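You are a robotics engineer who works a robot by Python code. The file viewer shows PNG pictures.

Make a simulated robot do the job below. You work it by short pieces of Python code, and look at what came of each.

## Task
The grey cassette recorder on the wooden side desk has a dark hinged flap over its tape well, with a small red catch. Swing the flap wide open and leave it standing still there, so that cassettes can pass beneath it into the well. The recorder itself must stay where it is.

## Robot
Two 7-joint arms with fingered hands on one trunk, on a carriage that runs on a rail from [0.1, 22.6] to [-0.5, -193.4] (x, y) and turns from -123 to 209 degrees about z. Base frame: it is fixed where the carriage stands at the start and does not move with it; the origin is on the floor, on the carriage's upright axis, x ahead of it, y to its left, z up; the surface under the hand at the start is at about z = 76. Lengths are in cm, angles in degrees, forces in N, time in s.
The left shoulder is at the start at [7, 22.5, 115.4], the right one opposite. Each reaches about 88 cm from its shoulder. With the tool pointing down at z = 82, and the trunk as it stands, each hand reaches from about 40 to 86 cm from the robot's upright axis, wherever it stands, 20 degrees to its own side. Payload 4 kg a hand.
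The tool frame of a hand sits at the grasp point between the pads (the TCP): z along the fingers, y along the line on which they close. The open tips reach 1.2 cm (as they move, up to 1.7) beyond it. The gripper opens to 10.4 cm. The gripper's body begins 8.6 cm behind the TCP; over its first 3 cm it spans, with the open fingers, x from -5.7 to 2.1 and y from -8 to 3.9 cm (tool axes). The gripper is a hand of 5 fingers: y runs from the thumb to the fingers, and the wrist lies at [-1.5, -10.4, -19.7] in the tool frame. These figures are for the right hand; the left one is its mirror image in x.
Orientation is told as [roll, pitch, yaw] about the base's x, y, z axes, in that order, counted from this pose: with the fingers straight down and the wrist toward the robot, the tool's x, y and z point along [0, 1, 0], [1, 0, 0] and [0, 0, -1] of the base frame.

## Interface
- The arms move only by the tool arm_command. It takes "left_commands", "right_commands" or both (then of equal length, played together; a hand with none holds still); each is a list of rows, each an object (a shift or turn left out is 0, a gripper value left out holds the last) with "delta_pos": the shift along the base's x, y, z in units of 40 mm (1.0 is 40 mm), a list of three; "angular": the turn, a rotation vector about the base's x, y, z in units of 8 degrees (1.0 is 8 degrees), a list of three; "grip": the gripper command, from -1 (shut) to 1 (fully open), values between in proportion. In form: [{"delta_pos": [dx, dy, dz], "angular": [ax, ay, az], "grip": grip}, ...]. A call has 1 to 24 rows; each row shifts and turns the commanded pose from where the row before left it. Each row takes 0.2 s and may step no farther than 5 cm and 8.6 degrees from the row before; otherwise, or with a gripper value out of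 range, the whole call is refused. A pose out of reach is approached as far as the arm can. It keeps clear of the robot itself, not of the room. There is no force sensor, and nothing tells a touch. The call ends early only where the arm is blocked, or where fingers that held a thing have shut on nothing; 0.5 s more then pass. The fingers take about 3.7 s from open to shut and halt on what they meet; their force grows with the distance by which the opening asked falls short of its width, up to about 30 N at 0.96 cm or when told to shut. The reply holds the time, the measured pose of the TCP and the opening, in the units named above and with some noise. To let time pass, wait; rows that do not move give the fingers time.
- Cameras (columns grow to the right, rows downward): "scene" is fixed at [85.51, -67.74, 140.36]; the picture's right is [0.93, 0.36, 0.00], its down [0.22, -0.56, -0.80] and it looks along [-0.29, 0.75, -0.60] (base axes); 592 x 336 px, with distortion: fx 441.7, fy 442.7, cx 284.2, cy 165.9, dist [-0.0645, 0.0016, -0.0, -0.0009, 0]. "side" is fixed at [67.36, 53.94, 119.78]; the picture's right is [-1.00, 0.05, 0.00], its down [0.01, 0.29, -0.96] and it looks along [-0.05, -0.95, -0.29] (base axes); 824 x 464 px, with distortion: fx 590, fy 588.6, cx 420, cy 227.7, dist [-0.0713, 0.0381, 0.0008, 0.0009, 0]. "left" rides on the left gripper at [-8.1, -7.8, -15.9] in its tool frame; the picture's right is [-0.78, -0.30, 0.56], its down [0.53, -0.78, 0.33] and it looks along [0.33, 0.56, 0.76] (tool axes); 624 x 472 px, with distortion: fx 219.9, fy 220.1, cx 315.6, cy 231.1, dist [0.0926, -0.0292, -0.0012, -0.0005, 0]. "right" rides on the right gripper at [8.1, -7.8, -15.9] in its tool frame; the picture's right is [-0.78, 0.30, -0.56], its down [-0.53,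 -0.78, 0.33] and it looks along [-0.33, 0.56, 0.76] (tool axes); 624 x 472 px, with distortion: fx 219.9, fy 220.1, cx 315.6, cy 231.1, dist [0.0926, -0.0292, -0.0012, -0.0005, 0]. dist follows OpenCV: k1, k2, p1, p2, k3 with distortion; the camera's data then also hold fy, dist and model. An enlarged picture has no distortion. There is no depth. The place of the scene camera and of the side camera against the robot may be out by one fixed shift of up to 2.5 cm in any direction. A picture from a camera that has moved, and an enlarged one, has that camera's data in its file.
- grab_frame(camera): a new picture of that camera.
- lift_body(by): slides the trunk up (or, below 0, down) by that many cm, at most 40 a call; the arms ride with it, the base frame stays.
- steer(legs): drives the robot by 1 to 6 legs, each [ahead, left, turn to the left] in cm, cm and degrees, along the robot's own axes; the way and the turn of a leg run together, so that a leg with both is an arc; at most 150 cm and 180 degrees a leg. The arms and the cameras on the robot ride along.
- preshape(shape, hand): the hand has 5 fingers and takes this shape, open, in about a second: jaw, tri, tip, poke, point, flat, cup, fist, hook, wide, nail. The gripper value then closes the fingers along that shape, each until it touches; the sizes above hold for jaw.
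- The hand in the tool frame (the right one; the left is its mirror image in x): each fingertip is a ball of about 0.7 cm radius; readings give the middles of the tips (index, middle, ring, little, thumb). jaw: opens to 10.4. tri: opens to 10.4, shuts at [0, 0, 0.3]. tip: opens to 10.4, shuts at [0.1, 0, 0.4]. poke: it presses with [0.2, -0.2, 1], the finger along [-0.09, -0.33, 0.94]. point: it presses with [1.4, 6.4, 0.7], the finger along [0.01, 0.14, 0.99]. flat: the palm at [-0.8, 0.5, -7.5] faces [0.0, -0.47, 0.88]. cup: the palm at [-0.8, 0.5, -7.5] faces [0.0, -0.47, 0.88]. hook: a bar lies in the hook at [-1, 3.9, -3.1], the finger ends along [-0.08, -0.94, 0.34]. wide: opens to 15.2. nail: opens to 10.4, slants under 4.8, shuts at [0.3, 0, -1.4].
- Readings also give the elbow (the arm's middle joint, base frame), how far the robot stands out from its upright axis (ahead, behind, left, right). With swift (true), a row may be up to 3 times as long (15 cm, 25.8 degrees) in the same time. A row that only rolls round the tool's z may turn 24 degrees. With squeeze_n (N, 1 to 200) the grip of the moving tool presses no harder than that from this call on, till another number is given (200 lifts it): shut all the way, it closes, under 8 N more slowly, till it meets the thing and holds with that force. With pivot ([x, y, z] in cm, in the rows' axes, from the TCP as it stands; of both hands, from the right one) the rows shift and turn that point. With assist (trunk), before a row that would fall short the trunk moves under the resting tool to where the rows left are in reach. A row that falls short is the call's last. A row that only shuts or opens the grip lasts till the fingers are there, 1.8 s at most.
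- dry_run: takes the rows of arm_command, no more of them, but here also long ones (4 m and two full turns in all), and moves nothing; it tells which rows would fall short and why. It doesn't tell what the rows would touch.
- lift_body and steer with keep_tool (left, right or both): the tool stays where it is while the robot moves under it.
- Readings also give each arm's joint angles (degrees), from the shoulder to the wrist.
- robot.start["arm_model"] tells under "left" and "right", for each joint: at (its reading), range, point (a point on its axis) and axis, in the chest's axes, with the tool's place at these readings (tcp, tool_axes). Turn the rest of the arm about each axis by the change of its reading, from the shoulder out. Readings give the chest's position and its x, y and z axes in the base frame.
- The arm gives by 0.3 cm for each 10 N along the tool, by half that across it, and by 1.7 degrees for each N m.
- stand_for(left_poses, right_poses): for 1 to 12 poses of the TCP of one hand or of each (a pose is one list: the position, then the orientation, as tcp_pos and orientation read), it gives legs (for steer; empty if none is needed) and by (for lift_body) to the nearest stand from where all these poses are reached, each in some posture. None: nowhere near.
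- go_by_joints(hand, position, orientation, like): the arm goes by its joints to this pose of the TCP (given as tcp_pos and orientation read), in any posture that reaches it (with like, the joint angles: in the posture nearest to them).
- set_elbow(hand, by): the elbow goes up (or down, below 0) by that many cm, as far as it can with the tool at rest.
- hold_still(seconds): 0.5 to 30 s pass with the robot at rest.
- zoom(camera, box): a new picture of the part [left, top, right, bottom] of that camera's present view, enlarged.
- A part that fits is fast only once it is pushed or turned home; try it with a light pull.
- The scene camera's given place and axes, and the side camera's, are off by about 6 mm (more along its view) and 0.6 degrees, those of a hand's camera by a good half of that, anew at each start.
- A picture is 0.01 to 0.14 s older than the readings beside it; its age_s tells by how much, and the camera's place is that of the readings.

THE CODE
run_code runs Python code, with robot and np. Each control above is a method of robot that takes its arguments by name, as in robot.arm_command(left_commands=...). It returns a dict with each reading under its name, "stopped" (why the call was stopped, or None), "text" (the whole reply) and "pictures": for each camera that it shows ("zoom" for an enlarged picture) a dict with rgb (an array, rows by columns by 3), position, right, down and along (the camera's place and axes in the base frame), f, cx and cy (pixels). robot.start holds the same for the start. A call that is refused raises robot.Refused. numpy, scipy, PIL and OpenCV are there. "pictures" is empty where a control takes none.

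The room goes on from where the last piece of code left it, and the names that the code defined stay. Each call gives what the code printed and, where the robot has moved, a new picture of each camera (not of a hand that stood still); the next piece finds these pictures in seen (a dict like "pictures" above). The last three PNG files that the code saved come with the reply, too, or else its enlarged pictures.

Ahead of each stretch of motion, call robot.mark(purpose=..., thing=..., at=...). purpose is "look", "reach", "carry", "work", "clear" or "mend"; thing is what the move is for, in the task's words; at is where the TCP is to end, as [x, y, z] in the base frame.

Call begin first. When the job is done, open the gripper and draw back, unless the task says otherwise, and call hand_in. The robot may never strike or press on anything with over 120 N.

Request:
begin()

```text
The code runs in /workdir/runs/start0.
time: 0.0
left_tcp_pos: [57.18, 8.85, 99.03]
left_orientation: [0.0, 0.0, 0.0]
left_finger_gap: 10.35
left_shape: jaw
left_fingertips: [[-0.58, 5.87, 0.34], [1.03, 5.97, 0.39], [2.76, 6.01, 0.01], [4.27, 5.72, -1.9], [0.04, -5.85, 0.2]]
left_joint angles: [56.3, 19.0, -41.1, 108.9, 28.5, -109.5, 47.4]
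left_elbow: [34.7, 32.34, 98.43]
right_tcp_pos: [48.83, -37.91, 109.16]
right_orientation: [0.0, 0.1, 0.0]
right_finger_gap: 10.38
right_shape: jaw
right_fingertips: [[0.65, 5.79, 0.28], [-1.05, 5.89, 0.39], [-2.79, 5.83, -0.05], [-4.32, 5.7, -1.84], [0.01, -5.89, 0.22]]
right_joint angles: [-2.6, 113.6, 12.4, 116.7, -85.5, 56.0, -143.9]
right_elbow: [9.57, -53.65, 129.25]
trunk travel left (down, up): [-64.9, 29.1]
robot x, y, heading: [0.01, 0.11, 0.2]
stands out: [64.8, 22.8, 44.7, 215.4]
chest position: [-0.09, 0.02, 115.27]
chest axes: [[1.0, 0.0, 0.0], [0.0, 1.0, 0.0], [0.0, 0.0, 1.0]]
at 0 s; pictures: scene, right, left, side
```

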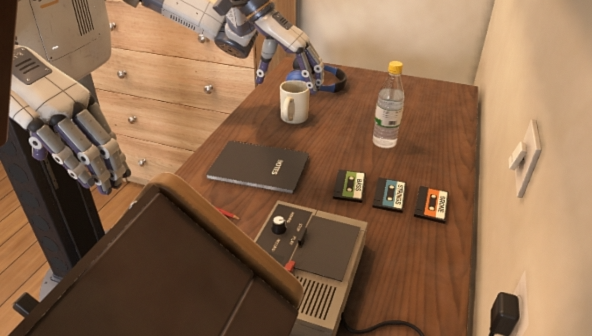

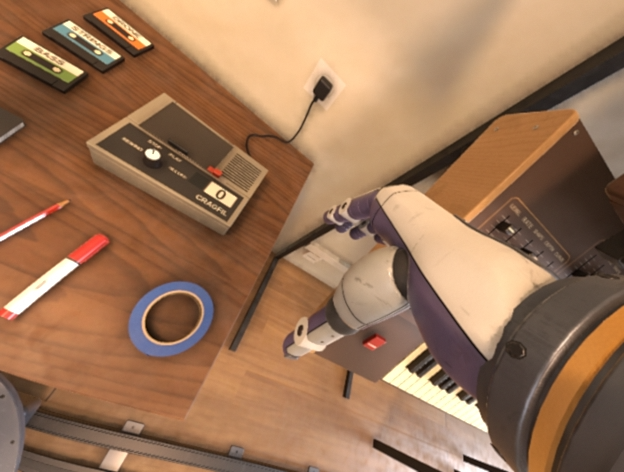

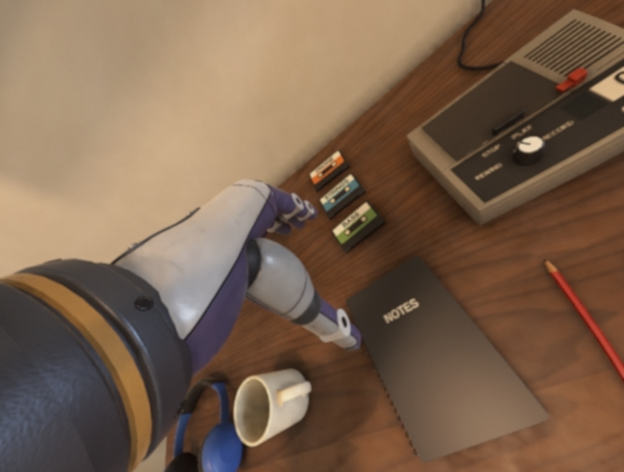

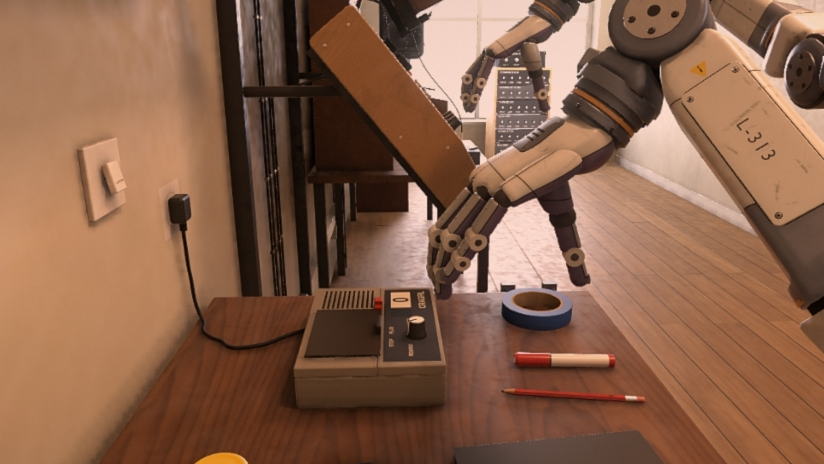

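```python
from PIL import Image
import json
print(robot.start.keys())
print(robot.start['arm_model'])
Z={}
for n,c,b in [('scene','scene',[240,190,390,336]),('side','side',[280,270,460,420]),('right','right',[80,80,280,240])]:
    r=robot.zoom(camera=c,box=b); Z[n]=r['pictures']['zoom']; Image.fromarray(Z[n]['rgb']).save(n+'_z.png'); print({k:v for k,v in Z[n].items() if k!='rgb'},Z[n]['rgb'].shape)
```

```text
dict_keys(['stopped', 'text', 'time', 'left_tcp_pos', 'left_orientation', 'left_finger_gap', 'left_shape', 'left_fingertips', 'left_joint angles', 'left_elbow', 'right_tcp_pos', 'right_orientation', 'right_finger_gap', 'right_shape', 'right_fingertips', 'right_joint angles', 'right_elbow', 'trunk travel left (down, up)', 'robot x, y, heading', 'stands out', 'chest position', 'chest axes', 'pictures', 'arm_model'])
{'left': {'at': [56.34, 19.01, -41.11, 108.88, 28.47, -109.49, 47.38], 'range': [[-66.0, 170.0], [-23.0, 147.0], [-147.0, 147.0], [2.0, 144.0], [-164.0, 164.0], [-115.0, 115.0], [-172.0, 172.0]], 'point': [[7.0, 15.5, 0.0], [7.0, 22.5, 0.0], [15.03, 25.82, -5.34], [34.95, 32.33, -16.8], [39.99, 25.44, -10.8], [46.72, 10.35, 3.36], [50.03, 10.35, -1.03]], 'axis': [[0.0, -1.0, 0.0], [0.5542, 0.0, 0.8324], [-0.787, -0.3257, 0.524], [-0.1601, -0.7124, -0.6833], [-0.3091, 0.6936, -0.6507], [-0.5876, -0.6773, -0.4427], [-0.6018, 0.0001, 0.7986]], 'slides': [False, False, False, False, False, False, False], 'tcp': [57.16, 8.85, -16.36], 'tool_axes': [[0.0, 1.0, -0.0001], [1.0, 0.0, 0.0], [0.0, -0.0001, -1.0]]}, 'right': {'at': [-2.58, 113.64, 12.39, 116.69, -85.52, 55.99, -143.92], 'range': [[-66.0, 170.0], [-23.0, 147.0], [-147.0, 147.0], [2.0, 144.0], [-164.0, 164.0], [-115.0, 115.0], [-172.0, 172.0]], 'point': [[7.0, -15.5, 0.0], [7.0, -22.5, 0.0], [7.18, -31.85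, 4.09], [9.58, -53.48, 13.92], [19.42, -50.04, 14.33], [38.39, -39.41, 13.38], [41.7, -39.41, 8.98]], 'axis': [[0.0, -1.0, 0.0], [-0.999, 0.0, 0.045], [0.0181, -0.9161, 0.4005], [-0.1741, 0.3916, 0.9035], [0.8716, 0.4883, -0.0437], [-0.4705, 0.8081, -0.3545], [0.6017, 0.0, -0.7987]], 'slides': [False, False, False, False, False, False, False], 'tcp': [48.83, -37.91, -6.35], 'tool_axes': [[-0.0001, 1.0, -0.0001], [1.0, 0.0001, -0.0001], [-0.0001, -0.0001, -1.0]]}}
{'position': array([ 85.51, -67.74, 140.36]), 'right': array([0.9321, 0.3622, 0.    ]), 'down': array([ 0.216 , -0.5558, -0.8028]), 'along': array([-0.2908,  0.7483, -0.5963]), 'f': 998.4, 'cx': 224.9, 'cy': -54.5, 'age_s': 0.112} (335, 592, 3)
{'position': array([ 67.36,  53.94, 119.78]), 'right': array([-0.9988,  0.0497,  0.    ]), 'down': array([ 0.0145,  0.2924, -0.9562]), 'along': array([-0.0475, -0.955 , -0.2928]), 'f': 1780.8, 'cx': 565.0, 'cy': -128.3, 'age_s': 0.109} (460, 824, 3)
{'position': array([ 41.06, -29.67, 124.93]), 'right': array([ 0.2981, -0.7757,  0.5562]), 'down': array([-0.7768, -0.5358, -0.3309]), 'along': array([ 0.5547, -0.3335, -0.7623]), 'f': 672.0, 'cx': 702.2, 'cy': 443.9, 'age_s': 0.029} (471, 624, 3)
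at 0 s; pictures: scene_z.png, side_z.png, right_z.png
```

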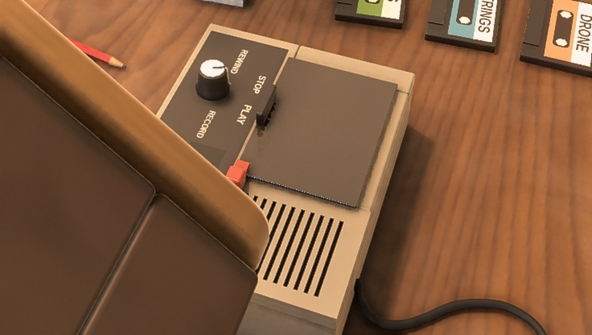

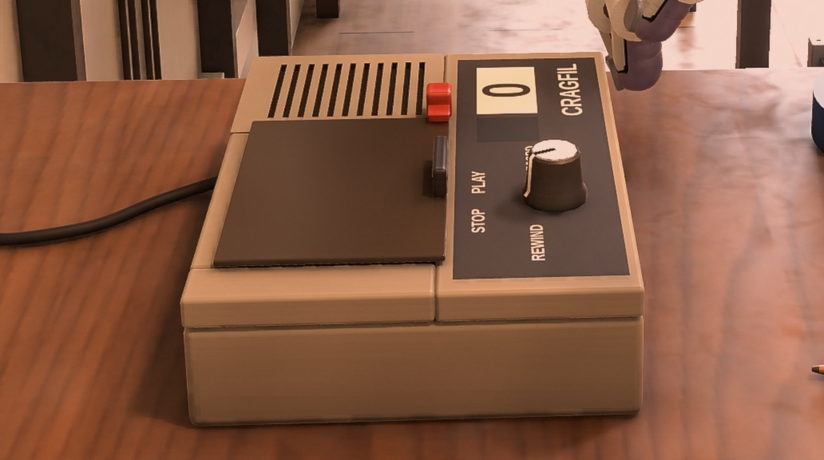

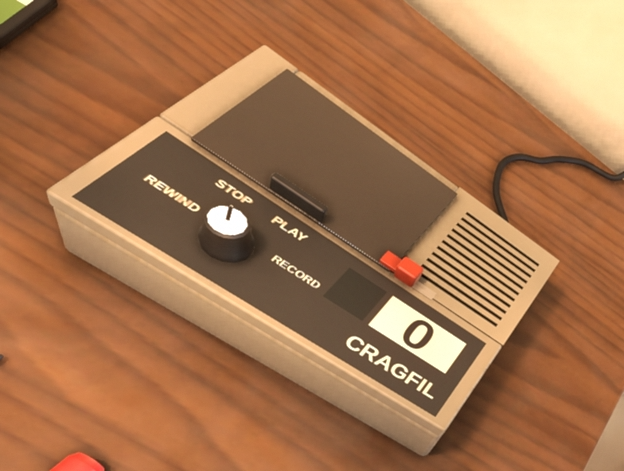

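```python
for n,c,b in [('scene2','scene',[275,220,345,280]),('side2','side',[345,285,415,345]),('right2','right',[160,125,240,190])]:
    r=robot.zoom(camera=c,box=b); Z[n]=r['pictures']['zoom']; Image.fromarray(Z[n]['rgb']).save(n+'_z.png'); print({k:v for k,v in Z[n].items() if k!='rgb'},Z[n]['rgb'].shape)
```

```text
{'position': array([ 85.51, -67.74, 140.36]), 'right': array([0.9321, 0.3622, 0.    ]), 'down': array([ 0.216 , -0.5558, -0.8028]), 'along': array([-0.2908,  0.7483, -0.5963]), 'f': 2441.6, 'cx': 152.5, 'cy': -298.7, 'age_s': 0.112} (335, 592, 3)
{'position': array([ 67.36,  53.94, 119.78]), 'right': array([-0.9988,  0.0497,  0.    ]), 'down': array([ 0.0145,  0.2924, -0.9562]), 'along': array([-0.0475, -0.955 , -0.2928]), 'f': 4482.3, 'cx': 716.7, 'cy': -436.5, 'age_s': 0.109} (460, 824, 3)
{'position': array([ 41.06, -29.67, 124.93]), 'right': array([ 0.2981, -0.7757,  0.5562]), 'down': array([-0.7768, -0.5358, -0.3309]), 'along': array([ 0.5547, -0.3335, -0.7623]), 'f': 1630.8, 'cx': 1139.0, 'cy': 763.0, 'age_s': 0.029} (471, 624, 3)
at 0 s; pictures: scene2_z.png, side2_z.png, right2_z.png
```

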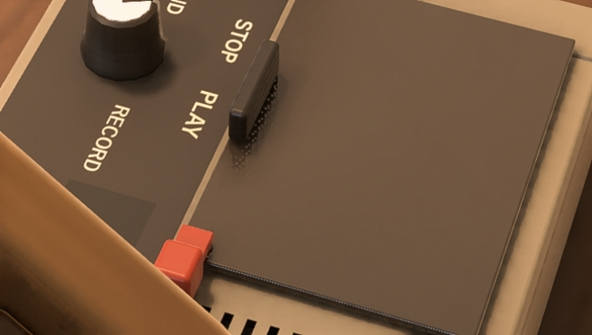

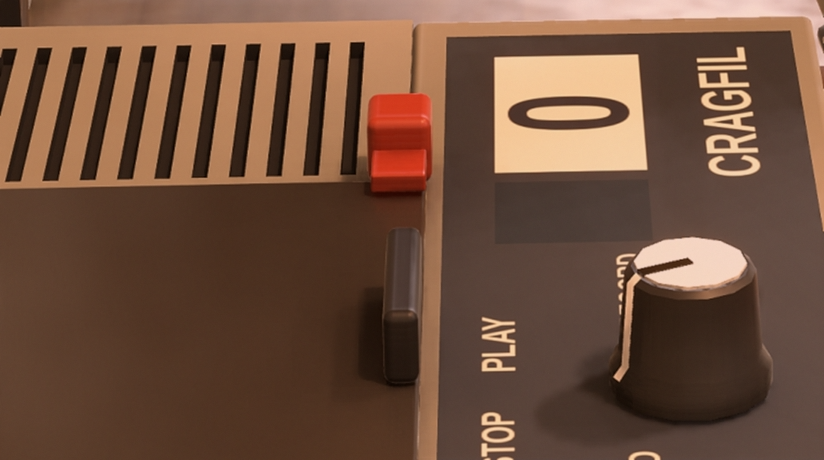

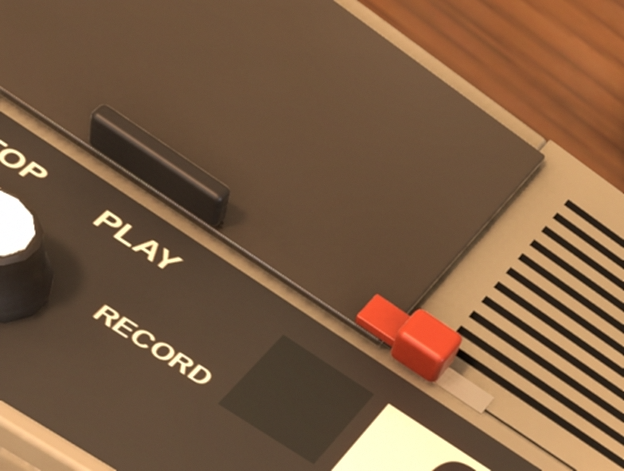

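```python
for n,c,b in [('left','left',[400,0,624,230]),('left2','left',[480,55,600,145]),('left3','left',[540,55,600,105])]:
    r=robot.zoom(camera=c,box=b); Z[n]=r['pictures']['zoom']; Image.fromarray(Z[n]['rgb']).save(n+'_z.png'); print({k:v for k,v in Z[n].items() if k!='rgb'},Z[n]['rgb'].shape)
```

```text
{'position': array([ 49.36,   0.61, 114.88]), 'right': array([-0.2946, -0.7766, -0.5568]), 'down': array([-0.7772,  0.5337, -0.3334]), 'along': array([ 0.5561,  0.3345, -0.7608]), 'f': 460.9, 'cx': -85.4, 'cy': 472.4, 'age_s': 0.039} (471, 624, 3)
{'position': array([ 49.36,   0.61, 114.88]), 'right': array([-0.2946, -0.7766, -0.5568]), 'down': array([-0.7772,  0.5337, -0.3334]), 'along': array([ 0.5561,  0.3345, -0.7608]), 'f': 1219.7, 'cx': -854.8, 'cy': 913.5, 'age_s': 0.039} (471, 624, 3)
{'position': array([ 49.36,   0.61, 114.88]), 'right': array([-0.2946, -0.7766, -0.5568]), 'down': array([-0.7772,  0.5337, -0.3334]), 'along': array([ 0.5561,  0.3345, -0.7608]), 'f': 2194.2, 'cx': -2060.4, 'cy': 1638.3, 'age_s': 0.039} (471, 624, 3)
at 0 s; pictures: left_z.png, left2_z.png, left3_z.png
```

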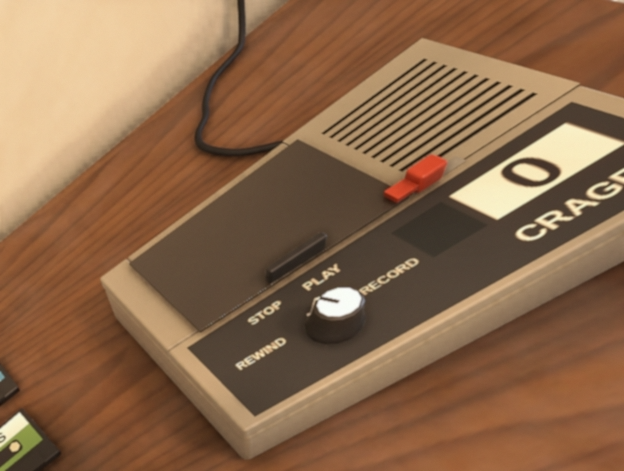

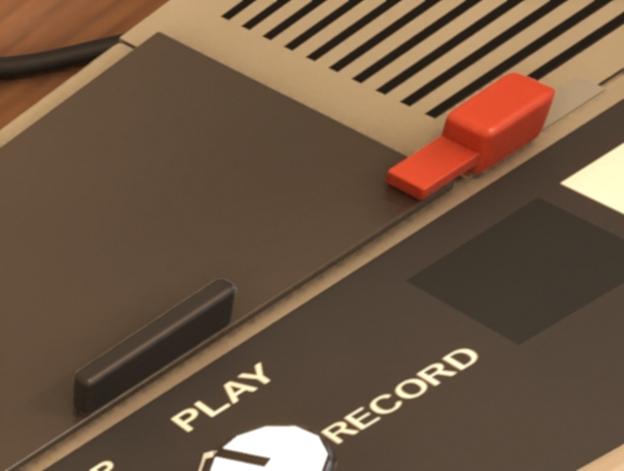

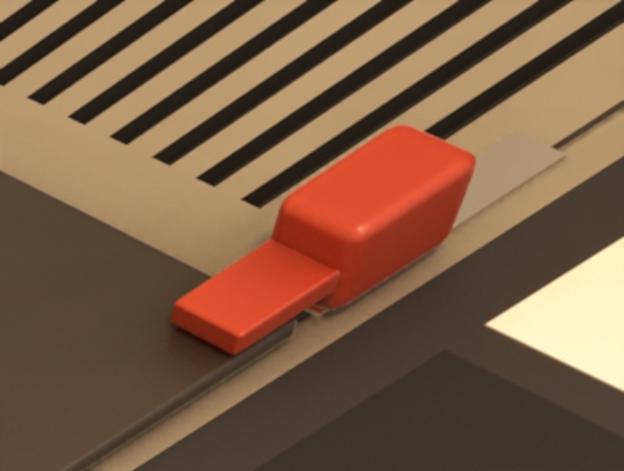

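```python
from scipy.optimize import least_squares
from scipy.spatial.transform import Rotation as Rot
def ray(p,uv):
    d=p['along']+p['right']*(uv[0]-p['cx'])/p['f']+p['down']*(uv[1]-p['cy'])/p['f']
    return np.array(p['position'],float),d/np.linalg.norm(d)
def tri(obs):
    A=np.zeros((3,3));b=np.zeros(3);rs=[ray(Z[n],uv) for n,uv in obs.items()]
    for o,d in rs:
        M=np.eye(3)-np.outer(d,d);A+=M;b+=M@o
    X=np.linalg.solve(A,b)
    return X,[round(float(np.linalg.norm(np.cross(X-o,d))),2) for o,d in rs]
OBS={
'flapFL':dict(right=(293,70),left=(129,262),side=(214,263),scene=(397,84)),
'flapFR':dict(right2=(543,154),left2=(160,33),side=(252,121),scene=(358,207)),
'flapNL':dict(right=(192,138),left=(200,330),side=(444,259),scene=(291,57)),
'flapNR':dict(right2=(381,342),left3=(295,322)),
'bodyFL':dict(right=(265,45),left=(101,277),side=(181,300),scene=(414,73)),
'bodyNL':dict(right=(47,192),left=(247,432),side=(644,290),scene=(210,24)),
'bodyNR':dict(right=(443,428),side=(604,53)),
'bodyFR':dict(right=(558,261),left=(422,39),side=(254,57),scene=(342,318)),
'dispFL':dict(right2=(389,404),left3=(486,324),side2=(495,173)),
'dispFR':dict(right=(466,341),left=(567,122),side2=(494,57)),
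'dispNR':dict(right=(452,373),side2=(639,54)),
'dispNL':dict(right=(369,325),left=(500,220),side2=(647,170)),
'panFL':dict(right=(166,132),left=(189,347),side=(453,278),scene=(289,50)),
'panNL':dict(right=(73,197),left=(256,414),side=(629,275),scene=(212,31)),
'panFR':dict(right=(486,344),left=(572,102),side2=(447,37)),
'darkFL':dict(right2=(286,335),left2=(408,280),side2=(495,243),scene2=(155,203)),
'darkNL':dict(right2=(219,402),left2=(520,344),side2=(652,240),scene2=(69,180)),
'slot1':dict(left3=(252,203),side2=(349,174)),
'trackN':dict(right2=(483,413),left3=(566,156)),
'knobtop':dict(right=(228,219),left=(341,300),side2=(691,262),scene=(213,68)),
'catchtop':dict(right2=(428,338),left3=(378,179),side2=(399,110),scene2=(178,259)),
'tongueF':dict(right2=(377,295),left3=(174,305),side2=(372,179),scene2=(213,232)),
'tongueN':dict(right2=(358,315),left3=(240,334),side2=(425,178),scene2=(183,225)),
'ribL':dict(right2=(100,109),left2=(84,376),side2=(401,314),scene2=(271,42)),
'ribR':dict(right2=(223,193),left2=(228,283),side2=(404,230),scene2=(238,111)),
}
for k,o in OBS.items():
    X,e=tri(o);print(k,X.round(2),e)
cams=['scene','side','right','left']
def cam_of(n): return [c for c in cams if n.startswith(c)][0]
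def proj(p,X,cor=np.zeros(6)):
    Rm=Rot.from_rotvec(np.radians(cor[3:])).as_matrix()
    v=np.array(X)-(p['position']+cor[:3]); v=Rm.T@v
    return np.array([p['cx']+p['f']*(v@p['right'])/(v@p['along']),p['cy']+p['f']*(v@p['down'])/(v@p['along'])])
keys=list(OBS)
def res(x):
    C=x[:24].reshape(4,6);P=x[24:].reshape(-1,3);r=[]
    for i,c in enumerate(cams):
        s=[1.5]*3+[.5]*3 if i<2 else [.25]*3+[.3]*3
        r+=list(C[i]/s)
    for k,X in zip(keys,P):
        for n,uv in OBS[k].items():
            r+=list((proj(Z[n],X,C[cams.index(cam_of(n))])-uv)/(2.0*(2 if k.startswith('body') else 1)))
    return np.array(r)
x0=np.r_[np.zeros(24),np.concatenate([tri(OBS[k])[0] for k in keys])]
s=least_squares(res,x0,loss='soft_l1')
C=s.x[:24].reshape(4,6);P=dict(zip(keys,s.x[24:].reshape(-1,3)))
print(C.round(2),np.sqrt(np.mean(s.fun**2)))
for k in keys: print(k,P[k].round(2))
cov=np.linalg.inv(s.jac.T@s.jac);print(np.sqrt(np.diag(cov))[-3:])
```

```text
flapFL [77.63 -9.53 83.8 ] [0.53, 0.55, 0.69, 0.31]
flapFR [ 77.66 -22.14  83.73] [0.47, 0.64, 0.92, 0.16]
flapNL [68.63 -9.43 83.82] [0.47, 0.41, 0.58, 0.16]
flapNR [ 68.99 -22.19  82.62] [0.03, 0.03]
bodyFL [78.5  -7.34 83.4 ] [0.54, 0.47, 0.82, 0.28]
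bodyNL [60.85 -7.43 83.46] [0.36, 0.47, 0.5, 0.15]
bodyNR [ 60.84 -30.67  83.88] [0.34, 0.34]
bodyFR [ 78.75 -30.68  83.25] [0.55, 0.63, 0.93, 0.35]
dispFL [ 67.32 -23.23  83.47] [0.44, 0.63, 0.77]
dispFR [ 67.35 -28.52  83.58] [0.35, 0.64, 0.75]
dispNR [ 64.52 -29.22  83.83] [0.31, 0.31]
dispNL [ 64.47 -23.25  83.49] [0.4, 0.65, 0.75]
panFL [68.17 -8.33 83.56] [0.46, 0.43, 0.68, 0.11]
panNL [61.39 -8.36 83.61] [0.41, 0.44, 0.47, 0.14]
panFR [ 68.25 -29.68  83.44] [0.45, 0.68, 0.85]
darkFL [ 67.28 -20.29  83.49] [0.38, 0.65, 0.76, 0.12]
darkNL [ 64.47 -20.28  83.49] [0.33, 0.65, 0.73, 0.18]
slot1 [ 70.11 -22.12  84.47] [0.39, 0.39]
trackN [ 69.11 -25.31  82.27] [0.01, 0.01]
knobtop [ 64.01 -14.7   85.87] [0.35, 0.54, 0.63, 0.1]
catchtop [ 69.03 -23.14  84.78] [0.49, 0.63, 0.85, 0.05]
tongueF [ 69.51 -21.4   84.25] [0.42, 0.63, 0.8, 0.07]
tongueN [ 68.58 -21.42  84.26] [0.38, 0.62, 0.76, 0.09]
ribL [ 68.81 -14.18  85.2 ] [0.43, 0.56, 0.74, 0.07]
ribR [ 68.82 -17.37  85.17] [0.43, 0.6, 0.78, 0.06]
[[ 0.27  0.09 -1.73  0.03  0.24 -0.5 ]
 [-0.11  0.02 -1.81  0.05 -0.13  0.1 ]
 [ 0.08 -0.06 -0.06 -0.07 -0.07 -0.07]
 [-0.08  0.06  0.13 -0.03 -0.02  0.07]] 0.948204036422951
flapFL [78.22 -9.49 82.51]
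flapFR [ 78.16 -22.31  82.59]
flapNL [69.15 -9.35 82.49]
flapNR [ 69.14 -22.32  82.51]
bodyFL [79.14 -7.28 82.15]
bodyNL [61.31 -7.23 82.07]
bodyNR [ 61.31 -30.75  82.13]
bodyFR [ 79.22 -30.96  82.2 ]
dispFL [ 67.8  -23.42  82.21]
dispFR [ 67.82 -28.92  82.23]
dispNR [ 64.92 -29.22  82.1 ]
dispNL [ 64.93 -23.48  82.19]
panFL [68.72 -8.21 82.25]
panNL [61.84 -8.18 82.22]
panFR [ 68.76 -30.02  82.2 ]
darkFL [ 67.79 -20.39  82.23]
darkNL [ 64.94 -20.36  82.23]
slot1 [ 70.88 -23.17  82.64]
trackN [ 69.25 -25.45  82.17]
knobtop [ 64.47 -14.69  84.55]
catchtop [ 69.55 -23.3   83.6 ]
tongueF [ 70.03 -21.53  83.03]
tongueN [ 69.09 -21.55  83.04]
ribL [ 69.35 -14.19  83.94]
ribR [ 69.35 -17.45  83.93]
[0.3441896  0.24228899 0.46532793]
at 0 s; pictures: none, as the robot has not moved
```

```python
import cv2
S=robot.start['pictures']
def undist(p,uv):
    K=np.array([[p['f'],0,p['cx']],[0,p.get('fy',p['f']),p['cy']],[0,0,1]])
    q=cv2.undistortPoints(np.array([[uv]],float),K,np.array(p['dist'],float))[0,0]
    return (q[0]*p['f']+p['cx'],q[1]*p['f']+p['cy'])
def corr(p,c):
    p=dict(p);Rm=Rot.from_rotvec(np.radians(c[3:])).as_matrix()
    p['position']=p['position']+c[:3]
    for k in('right','down','along'):p[k]=Rm@p[k]
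    return p
for i,c in enumerate(cams): Z[c+'0']=corr(S[c],C[i])
def tri0(**o): return tri({c+'0':undist(S[c],uv) for c,uv in o.items()})
print('plug',tri0(scene=(505,312),side=(180,208),right=(323,88)))
print('desk corner',tri0(side=(213,297),right=(314,164)))
print('synth top back',tri0(scene=(303,292),side=(310,42),right=(497,116)))
print('synth top front',tri0(scene=(160,175),side=(350,5),right=(574,110)))
print('tape',tri0(side=(537,300),right=(171,318)))
R0=np.array([[0,1,0],[1,0,0],[0,0,-1]],float).T
def Rof(o): return Rot.from_euler('xyz',o,degrees=True)
def plan(p0,o0,p1,R1,n,g=None):
    rv=(R1*Rof(o0).inv()).as_rotvec(degrees=True)
    return [dict(delta_pos=list((np.array(p1)-p0)/4/n),angular=list(rv/8/n)) for i in range(n)]
st=robot.start
H=np.array([78.2,-15.8,82.35]); G=np.array([69.35,-15.8,83.5])
for pit in(-25,-35,-45):
    R1=Rot.from_euler('y',pit,degrees=True)*Rot.from_euler('z',90,degrees=True)
    rows=plan(np.array(st['right_tcp_pos']),st['right_orientation'],G+[0,0,5],R1,12)+[dict(delta_pos=[0,0,-5/4])]
    pp=G
    for th in range(11,111,11):
        q=H+Rot.from_euler('y',th,degrees=True).apply(G-H);rows.append(dict(delta_pos=list((q-pp)/4)));pp=q
    print(pit,R1.as_euler('xyz',degrees=True),robot.dry_run(right_commands=rows)['text'])
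```

```text
plug (array([ 98.79800074, -30.94556043,  95.59963381]), [0.12, 0.08, 0.1])
desk corner (array([ 99.02667462, -42.06986017,  76.18239401]), [0.14, 0.14])
synth top back (array([ 81.33205051, -53.14236178, 119.14476993]), [0.15, 0.11, 0.2])
synth top front (array([ 74.04829919, -53.48699564, 125.29178081]), [0.28, 0.11, 0.24])
tape (array([ 44.1478016 , -31.63882247,  79.10883658]), [0.33, 0.33])
-25 [-25.   0.  90.] right hand would fall short: row 6, 7, 8, 9, 10, 11, 12, 16, 17, 18, 19, 20, 21, 22, 23 (row 6: joint 7 at its end (1 is at the shoulder); short by 3.0 cm and 8.0 degrees; no clear posture reaches the last pose from here; it does with the tool turned by [0.0, -30.0, 0.0] degrees about the base axes; with assist the robot looks for a place from which the rows are in reach)
right fingertips at the last pose, as now bent (base frame): [[81.9, -10.0, 89.6], [83.5, -9.9, 90.3], [84.8, -9.9, 91.3], [85.4, -10.1, 93.7], [82.4, -21.7, 90.0]]
-35 [-35.   0.  90.] right hand would fall short: row 12, 13, 15, 16, 17, 18, 19, 20, 21, 22, 23 (row 12: joint 1, 2, 5 at its end (1 is at the shoulder); short by 3.2 cm and 8.0 degrees; another posture of the arm reaches the last pose; with assist the robot looks for a place from which the rows are in reach)
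right fingertips at the last pose, as now bent (base frame): [[82.0, -10.0, 89.6], [83.4, -9.9, 90.5], [84.6, -9.9, 91.8], [84.7, -10.1, 94.2], [82.4, -21.7, 90.0]]
-45 [-45.   0.  90.] right hand would fall short: row 11, 12, 13, 19, 20, 21, 22, 23 (row 11: joint 1, 5 at its end (1 is at the shoulder); short by 2.1 cm and 5.0 degrees; another posture of the arm reaches the last pose; with assist the robot looks for a place from which the rows are in reach)
right fingertips at the last pose, as now bent (base frame): [[82.1, -10.0, 89.5], [83.4, -9.9, 90.7], [84.3, -9.9, 92.1], [84.0, -10.1, 94.5], [82.5, -21.7, 90.0]]
at 0 s; pictures: scene, side
```

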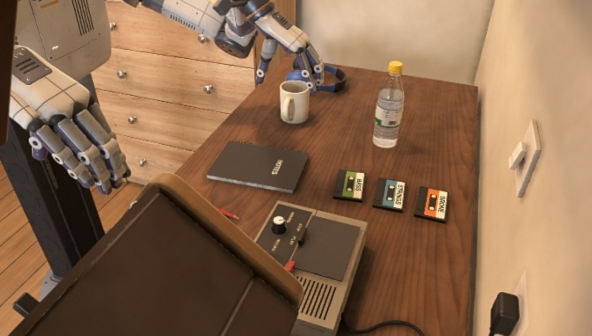

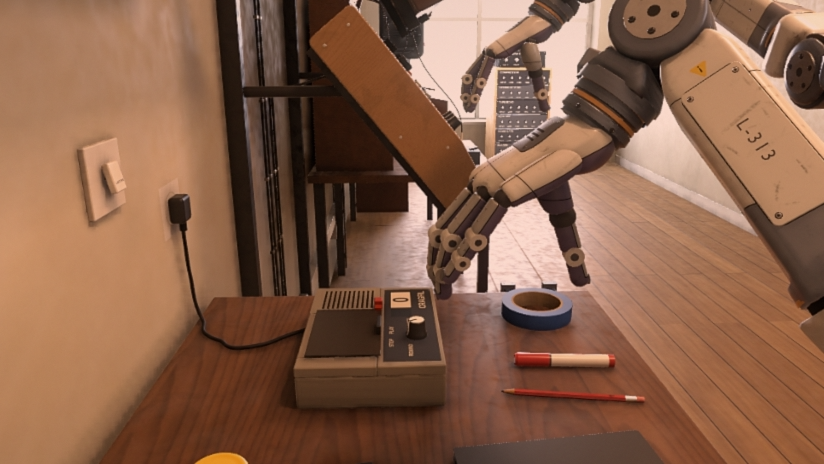

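```python
AM=robot.start['arm_model']
def fk(h,q,chest=None,axes=None,pts=False):
    m=AM[h];Rm=np.eye(3);t=np.zeros(3);J=[]
    for i in range(7):
        a=np.array(m['axis'][i]);a/=np.linalg.norm(a);p=np.array(m['point'][i])
        J.append(Rm@p+t)
        Ri=Rot.from_rotvec(a*np.radians(q[i]-m['at'][i])).as_matrix()
        t=Rm@(p-Ri@p)+t;Rm=Rm@Ri
    c=np.array([0,0,115.4]) if chest is None else np.array(chest);A=np.eye(3) if axes is None else axes
    X=c+A@(Rm@m['tcp']+t);T=A@Rm@np.array(m['tool_axes']).T
    return (X,T,[c+A@j for j in J]) if pts else (X,T)
def ik(h,X,Rr,q0,w=0.002,**k):
    T=Rr.as_matrix()@R0;rg=np.array(AM[h]['range'])
    def f(q):
        x,t=fk(h,q,**k)
        return np.r_[x-X,Rot.from_matrix(t@T.T).as_rotvec()*30,w*(q-q0)]
    s=least_squares(f,np.clip(q0,rg[:,0]+1,rg[:,1]-1),bounds=(rg[:,0],rg[:,1]),max_nfev=80)
    return s.x,np.linalg.norm(s.fun[:6])
def arcrows(G,n=10,tot=110,dp=0):
    rows=[];pp=G
    for i in range(1,n+1):
        q=H+Rot.from_euler('y',tot*i/n,degrees=True).apply(G-H);rows.append(dict(delta_pos=list((q-pp)/4),angular=[0,dp/n/8,0]));pp=q
    return rows
for h in('left','right'):
  for yaw in(-90,90):
    for pit in(-30,-45):
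        R1=Rot.from_euler('y',pit,degrees=True)*Rot.from_euler('z',yaw,degrees=True)
        rows=plan(np.array(st[h+'_tcp_pos']),st[h+'_orientation'],G+[0,0,5],R1,13)+[dict(delta_pos=[0,0,-5/4])]+arcrows(G)
        print(h,yaw,pit,robot.dry_run(**{h+'_commands':rows})['text'].split('\n')[0])
        q,e=ik(h,G,R1,np.array(st[h+'_joint angles']));print('   ',q.round(0),round(e,2),fk(h,q,pts=True)[2][3].round(0))
        q,e=ik(h,H+Rot.from_euler('y',110,degrees=True).apply(G-H),R1,q);print('   ',q.round(0),round(e,2),fk(h,q,pts=True)[2][3].round(0))
```

```text
left -90 -30 left hand would fall short: row 20, 21, 22, 23, 24 (row 20: the arm is stretched; short by 0.6 cm and 0.0 degrees; no clear posture reaches the last pose from here; with assist the robot looks for a place from which the rows are in reach)
    [ 59. -10. -50.  47.  51. -51. -62.] 0.0 [ 36.  15. 100.]
    [ 80. -21. -31.   7.  58. -44. -89.] 5.72 [ 38.   9. 111.]
left -90 -45 left hand would fall short: row 23, 24 (row 23: joint 2 at its end (1 is at the shoulder); short by 1.7 cm and 0.0 degrees; no clear posture reaches the last pose from here; with assist the robot looks for a place from which the rows are in reach)
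    [ 62.  -1. -72.  60.  44. -35. -43.] 0.0 [ 37.  20. 100.]
    [ 78. -21. -46.   7.  72. -32. -98.] 2.74 [ 38.   9. 110.]
left 90 -30 left hand would fall short: row 11, 12, 13, 18, 19, 20, 21, 22, 23, 24 (row 11: the arm would meet the robot's body; short by 2.2 cm and 7.0 degrees; no clear posture reaches the last pose from here; with assist the robot looks for a place from which the rows are in reach)
    [ 73. -23. -90.  36.  34. -94. 159.] 6.95 [ 36.   7. 106.]
    [ 81. -23. -90.  24.  38. -82. 148.] 12.89 [ 37.   7. 111.]
left 90 -45 left hand would fall short: row 11, 12, 13, 19, 20, 21, 22, 23, 24 (row 11: the arm would meet the robot's body; short by 1.4 cm and 5.0 degrees; no clear posture reaches the last pose from here; with assist the robot looks for a place from which the rows are in reach)
    [ 68. -23. -90.  39.  18. -94. 169.] 5.87 [ 35.   7. 104.]
    [ 78. -23. -90.  26.  25. -79. 159.] 11.15 [ 37.   7. 109.]
right -90 -30 right hand would fall short: row 10, 11, 12, 13, 14, 20, 21, 22, 23, 24 (row 10: joint 1, 2 at its end (1 is at the shoulder); short by 2.8 cm and 7.0 degrees; no clear posture reaches the last pose from here; it does with the tool turned by [18.0, -21.0, 11.0] degrees about the base axes; with assist the robot looks for a place from which the rows are in reach)
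    [ -66.  147.   43.  103. -118.   66.   -6.] 14.46 [ 34. -40. 126.]
    [ -66.  147.   49.   89. -115.   62.  -21.] 18.42 [ 34. -40. 126.]
right -90 -45 right hand would fall short: row 10, 11, 12, 13, 14, 21, 22, 23, 24 (row 10: joint 1, 2 at its end (1 is at the shoulder); short by 2.2 cm and 6.0 degrees; another posture of the arm reaches the last pose; with assist the robot looks for a place from which the rows are in reach)
    [ -66.  147.   41.  107. -131.   66.    9.] 14.63 [ 34. -40. 126.]
    [ -66.  147.   47.   93. -127.   60.   -6.] 17.62 [ 34. -40. 126.]
right 90 -30 right hand would fall short: row 6, 7, 8, 9, 10, 11, 12, 13, 17, 18, 19, 20, 21, 22, 23, 24 (row 6: joint 7 at its end (1 is at the shoulder); short by 0.5 cm and 1.0 degrees; no clear posture reaches the last pose from here; it does with the tool turned by [0.0, -30.0, 0.0] degrees about the base axes; with assist the robot looks for a place from which the rows are in reach)
    [ -66.  147.   30.   88. -160.  -15. -141.] 6.34 [ 34. -40. 126.]
    [ -66.  147.   35.   76. -164.  -22. -136.] 12.62 [ 34. -40. 126.]
right 90 -45 right hand would fall short: row 12, 13, 14, 19, 20, 21, 22, 23, 24 (row 12: joint 1, 5 at its end (1 is at the shoulder); short by 2.3 cm and 6.0 degrees; another posture of the arm reaches the last pose; with assist the robot looks for a place from which the rows are in reach)
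    [ -66.  147.   30.   90. -136.  -11. -172.] 6.37 [ 34. -40. 126.]
    [ -66.  147.   36.   79. -154.  -14. -154.] 10.64 [ 34. -40. 126.]
at 0 s; pictures: scene, side
```

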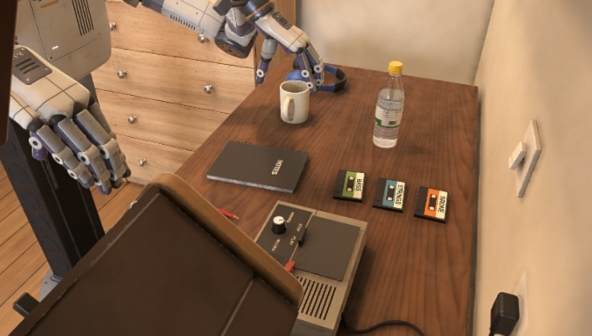

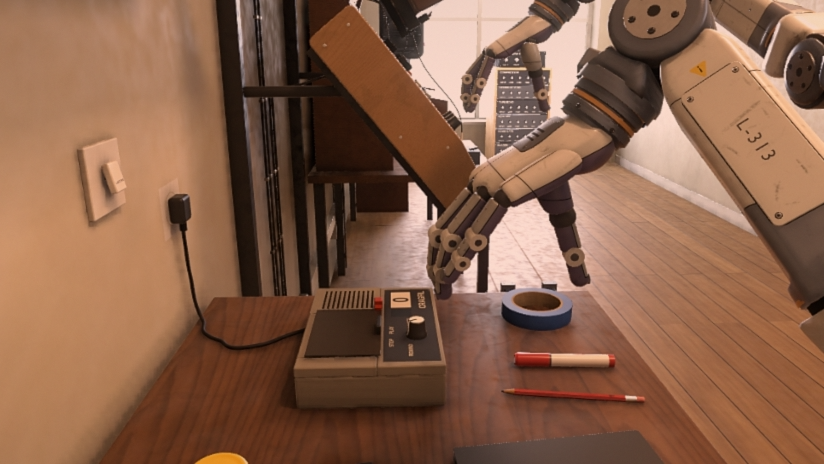

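```python
def RL(p,y=-90): return Rot.from_euler('y',p,degrees=True)*Rot.from_euler('z',y,degrees=True)
for hd in(-25,-30,-35,-40,-45,-50):
  for y0 in (0,-10,-20):
    A=Rot.from_euler('z',hd,degrees=True).as_matrix();k=dict(chest=[0,y0,115.4],axes=A)
    q,e=ik('left',G,RL(-30),np.array([59,0,-50,60,50,-50,-40.]),**k);s=f'{hd} {y0} {q.round(0)} {e:.1f}'
    q,e=ik('left',H+Rot.from_euler('y',110,degrees=True).apply(G-H),RL(-5),q,**k);print(s,q.round(0),round(e,1),'rhand',(A@[48.8,-37.9,109]+[0,y0,0]).round(0))
print()
for hd in(15,20,25,30,35):
    A=Rot.from_euler('z',hd,degrees=True).as_matrix();k=dict(chest=[0,0,115.4],axes=A)
    q,e=ik('right',G,RL(-30,90),np.array([59,20,50,60,-50,50,-120.]),**k);s=f'{hd} {q.round(0)} {e:.1f}'
    q,e=ik('right',H+Rot.from_euler('y',110,degrees=True).apply(G-H),RL(-5,90),q,**k);print(s,q.round(0),round(e,1))
for n,c,b in [('a','side',[400,100,640,320]),('b','side',[300,0,620,300])]:
    r=robot.zoom(camera=c,box=b); Image.fromarray(r['pictures']['zoom']['rgb']).save(n+'.png')
```

```text
-25 0 [ 48.  29. -46.  82.  48. -55. -39.] 0.0 [ 83.   8. -45.   7.  80. -68. -77.] 3.3 rhand [ 28. -55. 109.]
-25 -10 [ 40.  42. -40.  92.  56. -55. -45.] 0.0 [ 82.  16. -37.   7.  75. -75. -83.] 1.2 rhand [ 28. -65. 109.]
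-25 -20 [ 29.  53. -29.  96.  68. -53. -56.] 0.0 [ 82.  24. -31.   7.  71. -82. -90.] 0.3 rhand [ 28. -75. 109.]
-30 0 [ 44.  36. -43.  88.  48. -56. -37.] 0.0 [ 83.  14. -39.   7.  75. -70. -77.] 1.8 rhand [ 23. -57. 109.]
-30 -10 [ 34.  49. -34.  96.  57. -54. -43.] 0.0 [ 78.  24. -28.  15.  68. -79. -80.] 0.0 rhand [ 23. -67. 109.]
-30 -20 [ 17.  58. -17. 100.  68. -52. -55.] 0.0 [ 70.  35. -24.  28.  70. -86. -81.] 0.0 rhand [ 23. -77. 109.]
-35 0 [ 40.  43. -39.  92.  48. -55. -34.] 0.0 [ 82.  20. -33.   7.  70. -73. -78.] 0.4 rhand [ 18. -59. 109.]
-35 -10 [ 24.  53. -23. 100.  57. -54. -43.] 0.0 [ 68.  34. -23.  33.  68. -83. -73.] 0.0 rhand [ 18. -69. 109.]
-35 -20 [  4.  48.   7. 103.  63. -63. -62.] 0.0 [ 61.  40.  -7.  38.  61. -92. -79.] 0.0 rhand [ 18. -79. 109.]
-40 0 [ 32.  49. -32.  97.  48. -55. -32.] 0.0 [ 72.  30. -25.  28.  65. -78. -69.] 0.0 rhand [ 13. -60. 109.]
-40 -10 [ 11.  56. -10. 103.  57. -54. -43.] 0.0 [ 61.  40. -15.  42.  67. -86. -70.] 0.0 rhand [ 13. -70. 109.]
-40 -20 [ -2.  39.  24. 105.  59. -72. -68.] 0.0 [ 54.  43.   6.  45.  56. -96. -78.] 0.0 rhand [ 13. -80. 109.]
-45 0 [ 23.  55. -24. 100.  49. -53. -30.] 0.0 [ 64.  38. -21.  39.  67. -81. -65.] 0.0 rhand [  8. -61. 109.]
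-45 -10 [  1.  43.  13. 106.  53. -66. -53.] 0.0 [ 53.  42.   2.  49.  58. -92. -70.] 0.0 rhand [  8. -71. 109.]
-45 -20 [ -6.  34.  36. 107.  58. -77. -72.] 0.0 [ 46.  47.  16.  50.  55. -99. -78.] 0.0 rhand [  8. -81. 109.]
-50 0 [  9.  53.  -6. 104.  48. -57. -34.] 0.0 [ 56.  43.  -8.  46.  62. -84. -63.] 0.0 rhand [  2. -62. 109.]
-50 -10 [ -4.  36.  27. 109.  51. -72. -60.] 0.0 [ 45.  46.  14.  54.  55. -95. -70.] 0.0 rhand [  2. -72. 109.]
-50 -20 [-10.  30.  46. 108.  58. -81. -75.] 0.0 [  38.   52.   24.   53.   57. -101.  -78.] 0.0 rhand [  2. -82. 109.]

15 [  38.   -3.   38.   87.   20. -102. -111.] 0.0 [ 82.  19.  16.   7.  24. -85. -99.] 3.1
20 [  30.    7.   33.   91.   33. -100. -103.] 0.0 [ 81.  26.   8.   7.  33. -87. -99.] 1.8
25 [ 24.  14.  35.  94.  40. -99. -98.] 0.0 [  81.   32.    9.    7.   33.  -89. -100.] 0.7
30 [ 15.  23.  35.  97.  50. -94. -92.] 0.0 [ 73.  37.  15.  19.  33. -96. -98.] 0.0
35 [  39.    5.   68.   99.   14. -115. -123.] 0.0 [  70.   34.   51.   30.   -1. -104. -105.] 0.0
at 0 s; pictures: a.png, b.png
```

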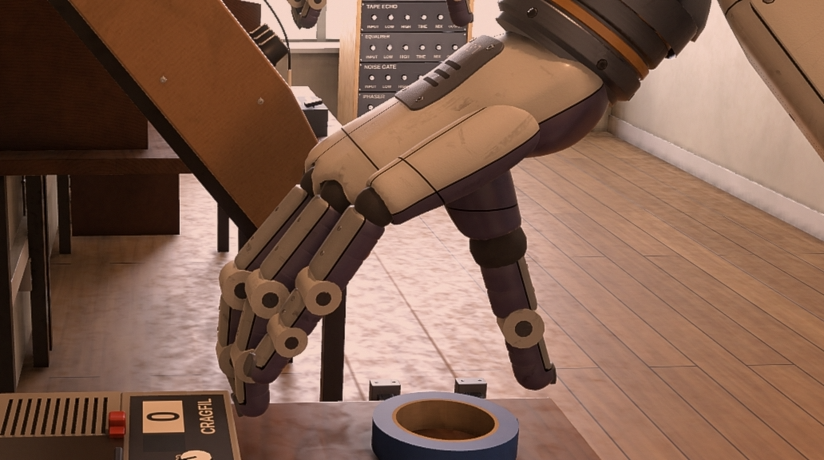

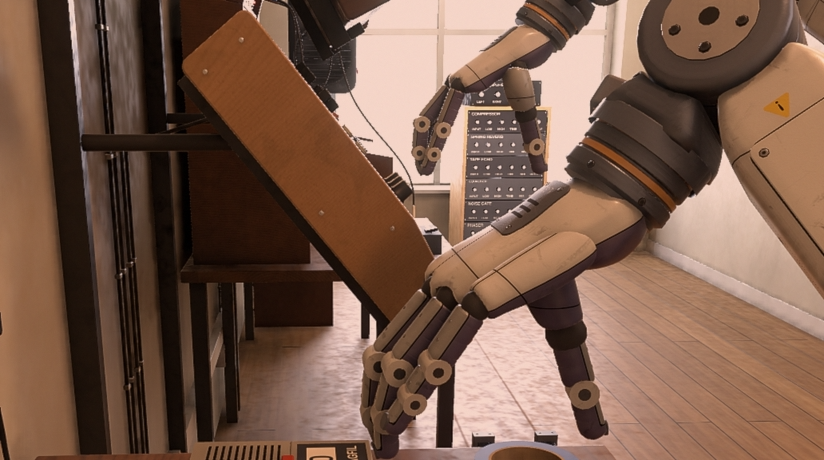

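```python
robot.mark(purpose='reach',thing='red catch of the cassette recorder',at=[69.5,-14.5,86.5])
r=robot.steer(legs=[[0,0,-40]],keep_tool='left');print(r['text'])
r=robot.preshape(shape='tip',hand='left');print(r['text']);st=r
```

```text
time: 6.1
left_tcp_pos: [57.15, 8.5, 98.89]
left_orientation: [-0.3, 0.1, -0.3]
left_finger_gap: 10.35
left_shape: jaw
left_fingertips: [[-0.58, 5.87, 0.34], [1.03, 5.97, 0.39], [2.76, 6.01, 0.01], [4.27, 5.72, -1.9], [0.04, -5.85, 0.2]]
left_joint angles: [0.2, 58.0, 26.4, 138.5, 44.3, -115.4, 56.1]
left_elbow: [40.08, 33.7, 98.14]
right_tcp_pos: [12.74, -60.56, 108.99]
right_orientation: [0.0, 0.0, -40.3]
right_finger_gap: 10.38
right_shape: jaw
right_fingertips: [[0.65, 5.79, 0.28], [-1.05, 5.89, 0.39], [-2.79, 5.83, -0.05], [-4.32, 5.7, -1.84], [0.01, -5.89, 0.22]]
right_joint angles: [-2.6, 113.6, 12.4, 116.7, -85.5, 56.0, -143.9]
right_elbow: [-26.8, -46.78, 129.45]
trunk travel left (down, up): [-64.8, 29.2]
robot x, y, heading: [-0.14, 0.11, -40.3]
stands out: [148.4, 38.4, 59.8, 172.8]
chest position: [-0.08, 0.02, 115.23]
chest axes: [[0.7631, -0.6463, 0.0], [0.6463, 0.7631, 0.0], [0.0001, 0.0, 1.0]]
time: 7.0
left_tcp_pos: [57.14, 8.5, 98.91]
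left_orientation: [-0.3, 0.0, -0.3]
left_finger_gap: 9.76
left_shape: tip
left_fingertips: [[0.05, 5.92, 0.21], [0.93, -0.3, -4.57], [2.44, -0.68, -5.26], [3.7, -0.86, -5.73], [0.04, -5.85, 0.2]]
left_joint angles: [0.3, 58.0, 26.3, 138.5, 44.2, -115.5, 56.1]
left_elbow: [40.26, 34.15, 98.01]
right_tcp_pos: [12.73, -60.56, 108.99]
right_orientation: [0.0, 0.0, -40.3]
right_finger_gap: 10.38
right_shape: jaw
right_fingertips: [[0.65, 5.79, 0.28], [-1.05, 5.89, 0.39], [-2.79, 5.83, -0.05], [-4.32, 5.7, -1.84], [0.01, -5.89, 0.22]]
right_joint angles: [-2.6, 113.7, 12.4, 116.7, -85.5, 56.0, -143.9]
right_elbow: [-26.8, -46.78, 129.45]
trunk travel left (down, up): [-64.8, 29.2]
robot x, y, heading: [-0.14, 0.11, -40.3]
stands out: [148.4, 38.4, 59.8, 172.9]
chest position: [-0.09, 0.02, 115.23]
chest axes: [[0.7631, -0.6462, 0.0], [0.6462, 0.7631, 0.0], [0.0, 0.0, 1.0]]
at 7 s; pictures: scene, right, left, side
```

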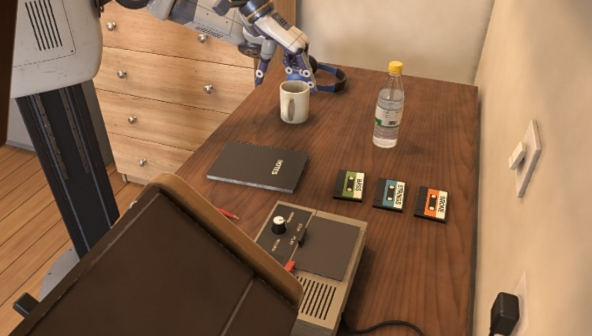

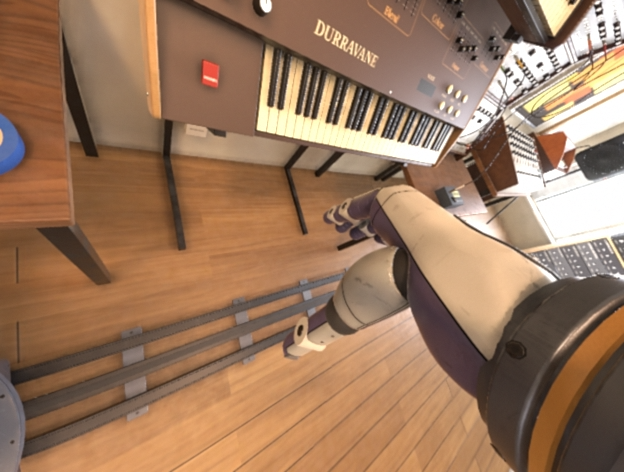

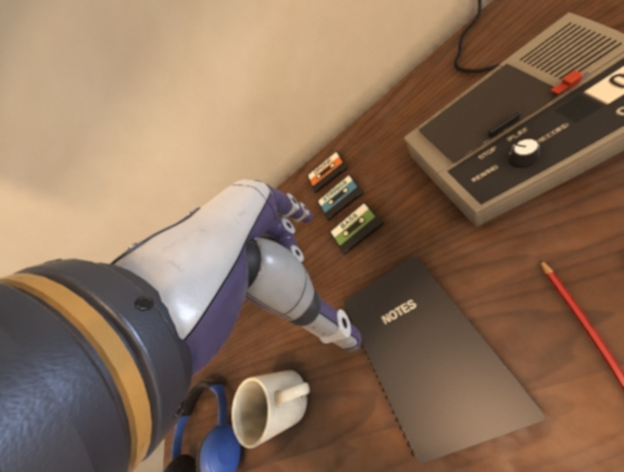

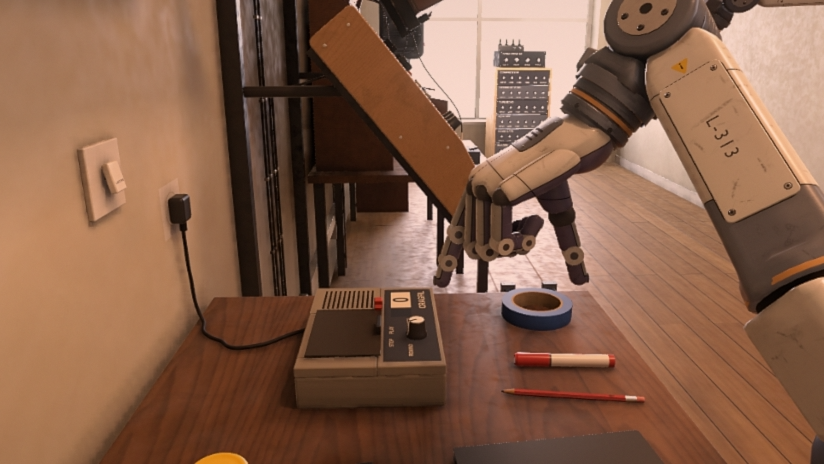

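```python
def pose(r): return np.array(r['left_tcp_pos']),Rof(r['left_orientation'])
def rows_from(p0,Ra,ps,Rs,gs=None):
    out=[]
    for i,(p,Rb) in enumerate(zip(ps,Rs)):
        d=dict(delta_pos=[float(v) for v in (p-p0)/4],angular=[float(v) for v in (Rb*Ra.inv()).as_rotvec(degrees=True)/8])
        if gs is not None: d['grip']=float(gs[i])
        out.append(d);p0=p;Ra=Rb
    return out
def ease(n):
    t=np.arange(1,n+1)/n; return .45*t+.55*(3*t**2-2*t**3)
p0,Ra=pose(st);R1=RL(-25);p1=np.array([69.4,-14.4,86.2])
rv=(R1*Ra.inv()).as_rotvec()
ss=ease(15)
ps=[np.r_[(p0+(p1-p0)*s)[:2],p0[2]+(p1[2]-p0[2])*s**2] for s in ss];Rs=[Rot.from_rotvec(rv*s)*Ra for s in ss]
app=rows_from(p0,Ra,ps,Rs)
print(max(np.linalg.norm(a['angular'])*8 for a in app))
print(robot.dry_run(left_commands=app+[dict(delta_pos=list((G-p1)/4))]+arcrows(G,8,112,20))['text'])
```

```text
7.851819275065555
every row is in reach
left fingertips at the last pose, as now bent (base frame): [[82.6, -21.6, 90.0], [83.1, -15.5, 95.0], [84.6, -15.1, 95.9], [85.7, -14.9, 96.6], [82.6, -9.8, 90.0]]
at 9 s; pictures: scene, side
```

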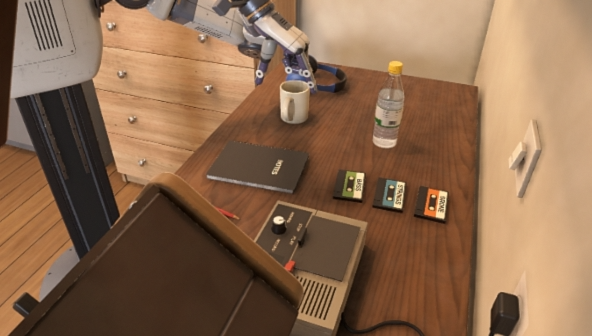

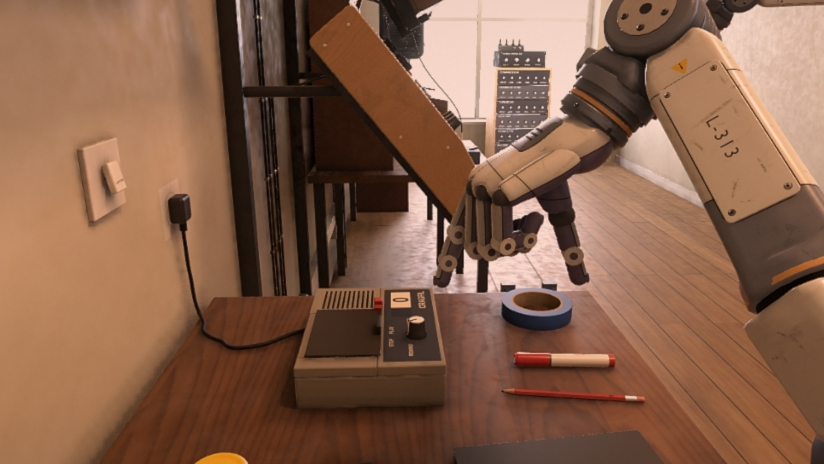

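```python
robot.mark(purpose='reach',thing='red catch of the cassette recorder',at=[float(v) for v in p1])
st=robot.arm_command(left_commands=app)
def show(r): print({k:r[k] for k in('stopped','time','left_tcp_pos','left_orientation','left_finger_gap','left_fingertips','left_joint angles')})
show(st)
def zz(n,c,b):
    r=robot.zoom(camera=c,box=[int(v) for v in b]);p=r['pictures']['zoom']
    if c in('scene','side'):p=corr(p,C[cams.index(c)])
    Z[n]=p;Image.fromarray(p['rgb']).save(n+'.png');return p
zz('sc1','scene',[255,175,365,285]);zz('si1','side',[330,265,430,355]);zz('le1','left',[240,150,400,370]);
```

```text
{'stopped': None, 'time': 13.1, 'left_tcp_pos': [69.35, -14.33, 86.25], 'left_orientation': [25.0, -0.2, -90.1], 'left_finger_gap': 9.76, 'left_fingertips': [[0.05, 5.92, 0.21], [0.9, -0.37, -4.72], [2.47, -0.68, -5.49], [3.72, -0.85, -6.12], [0.03, -6.04, 0.18]], 'left_joint angles': [35.2, 52.5, -31.0, 96.7, 57.7, -58.8, -33.2]}
at 14 s; pictures: scene, left, side, sc1.png, si1.png, le1.png
```

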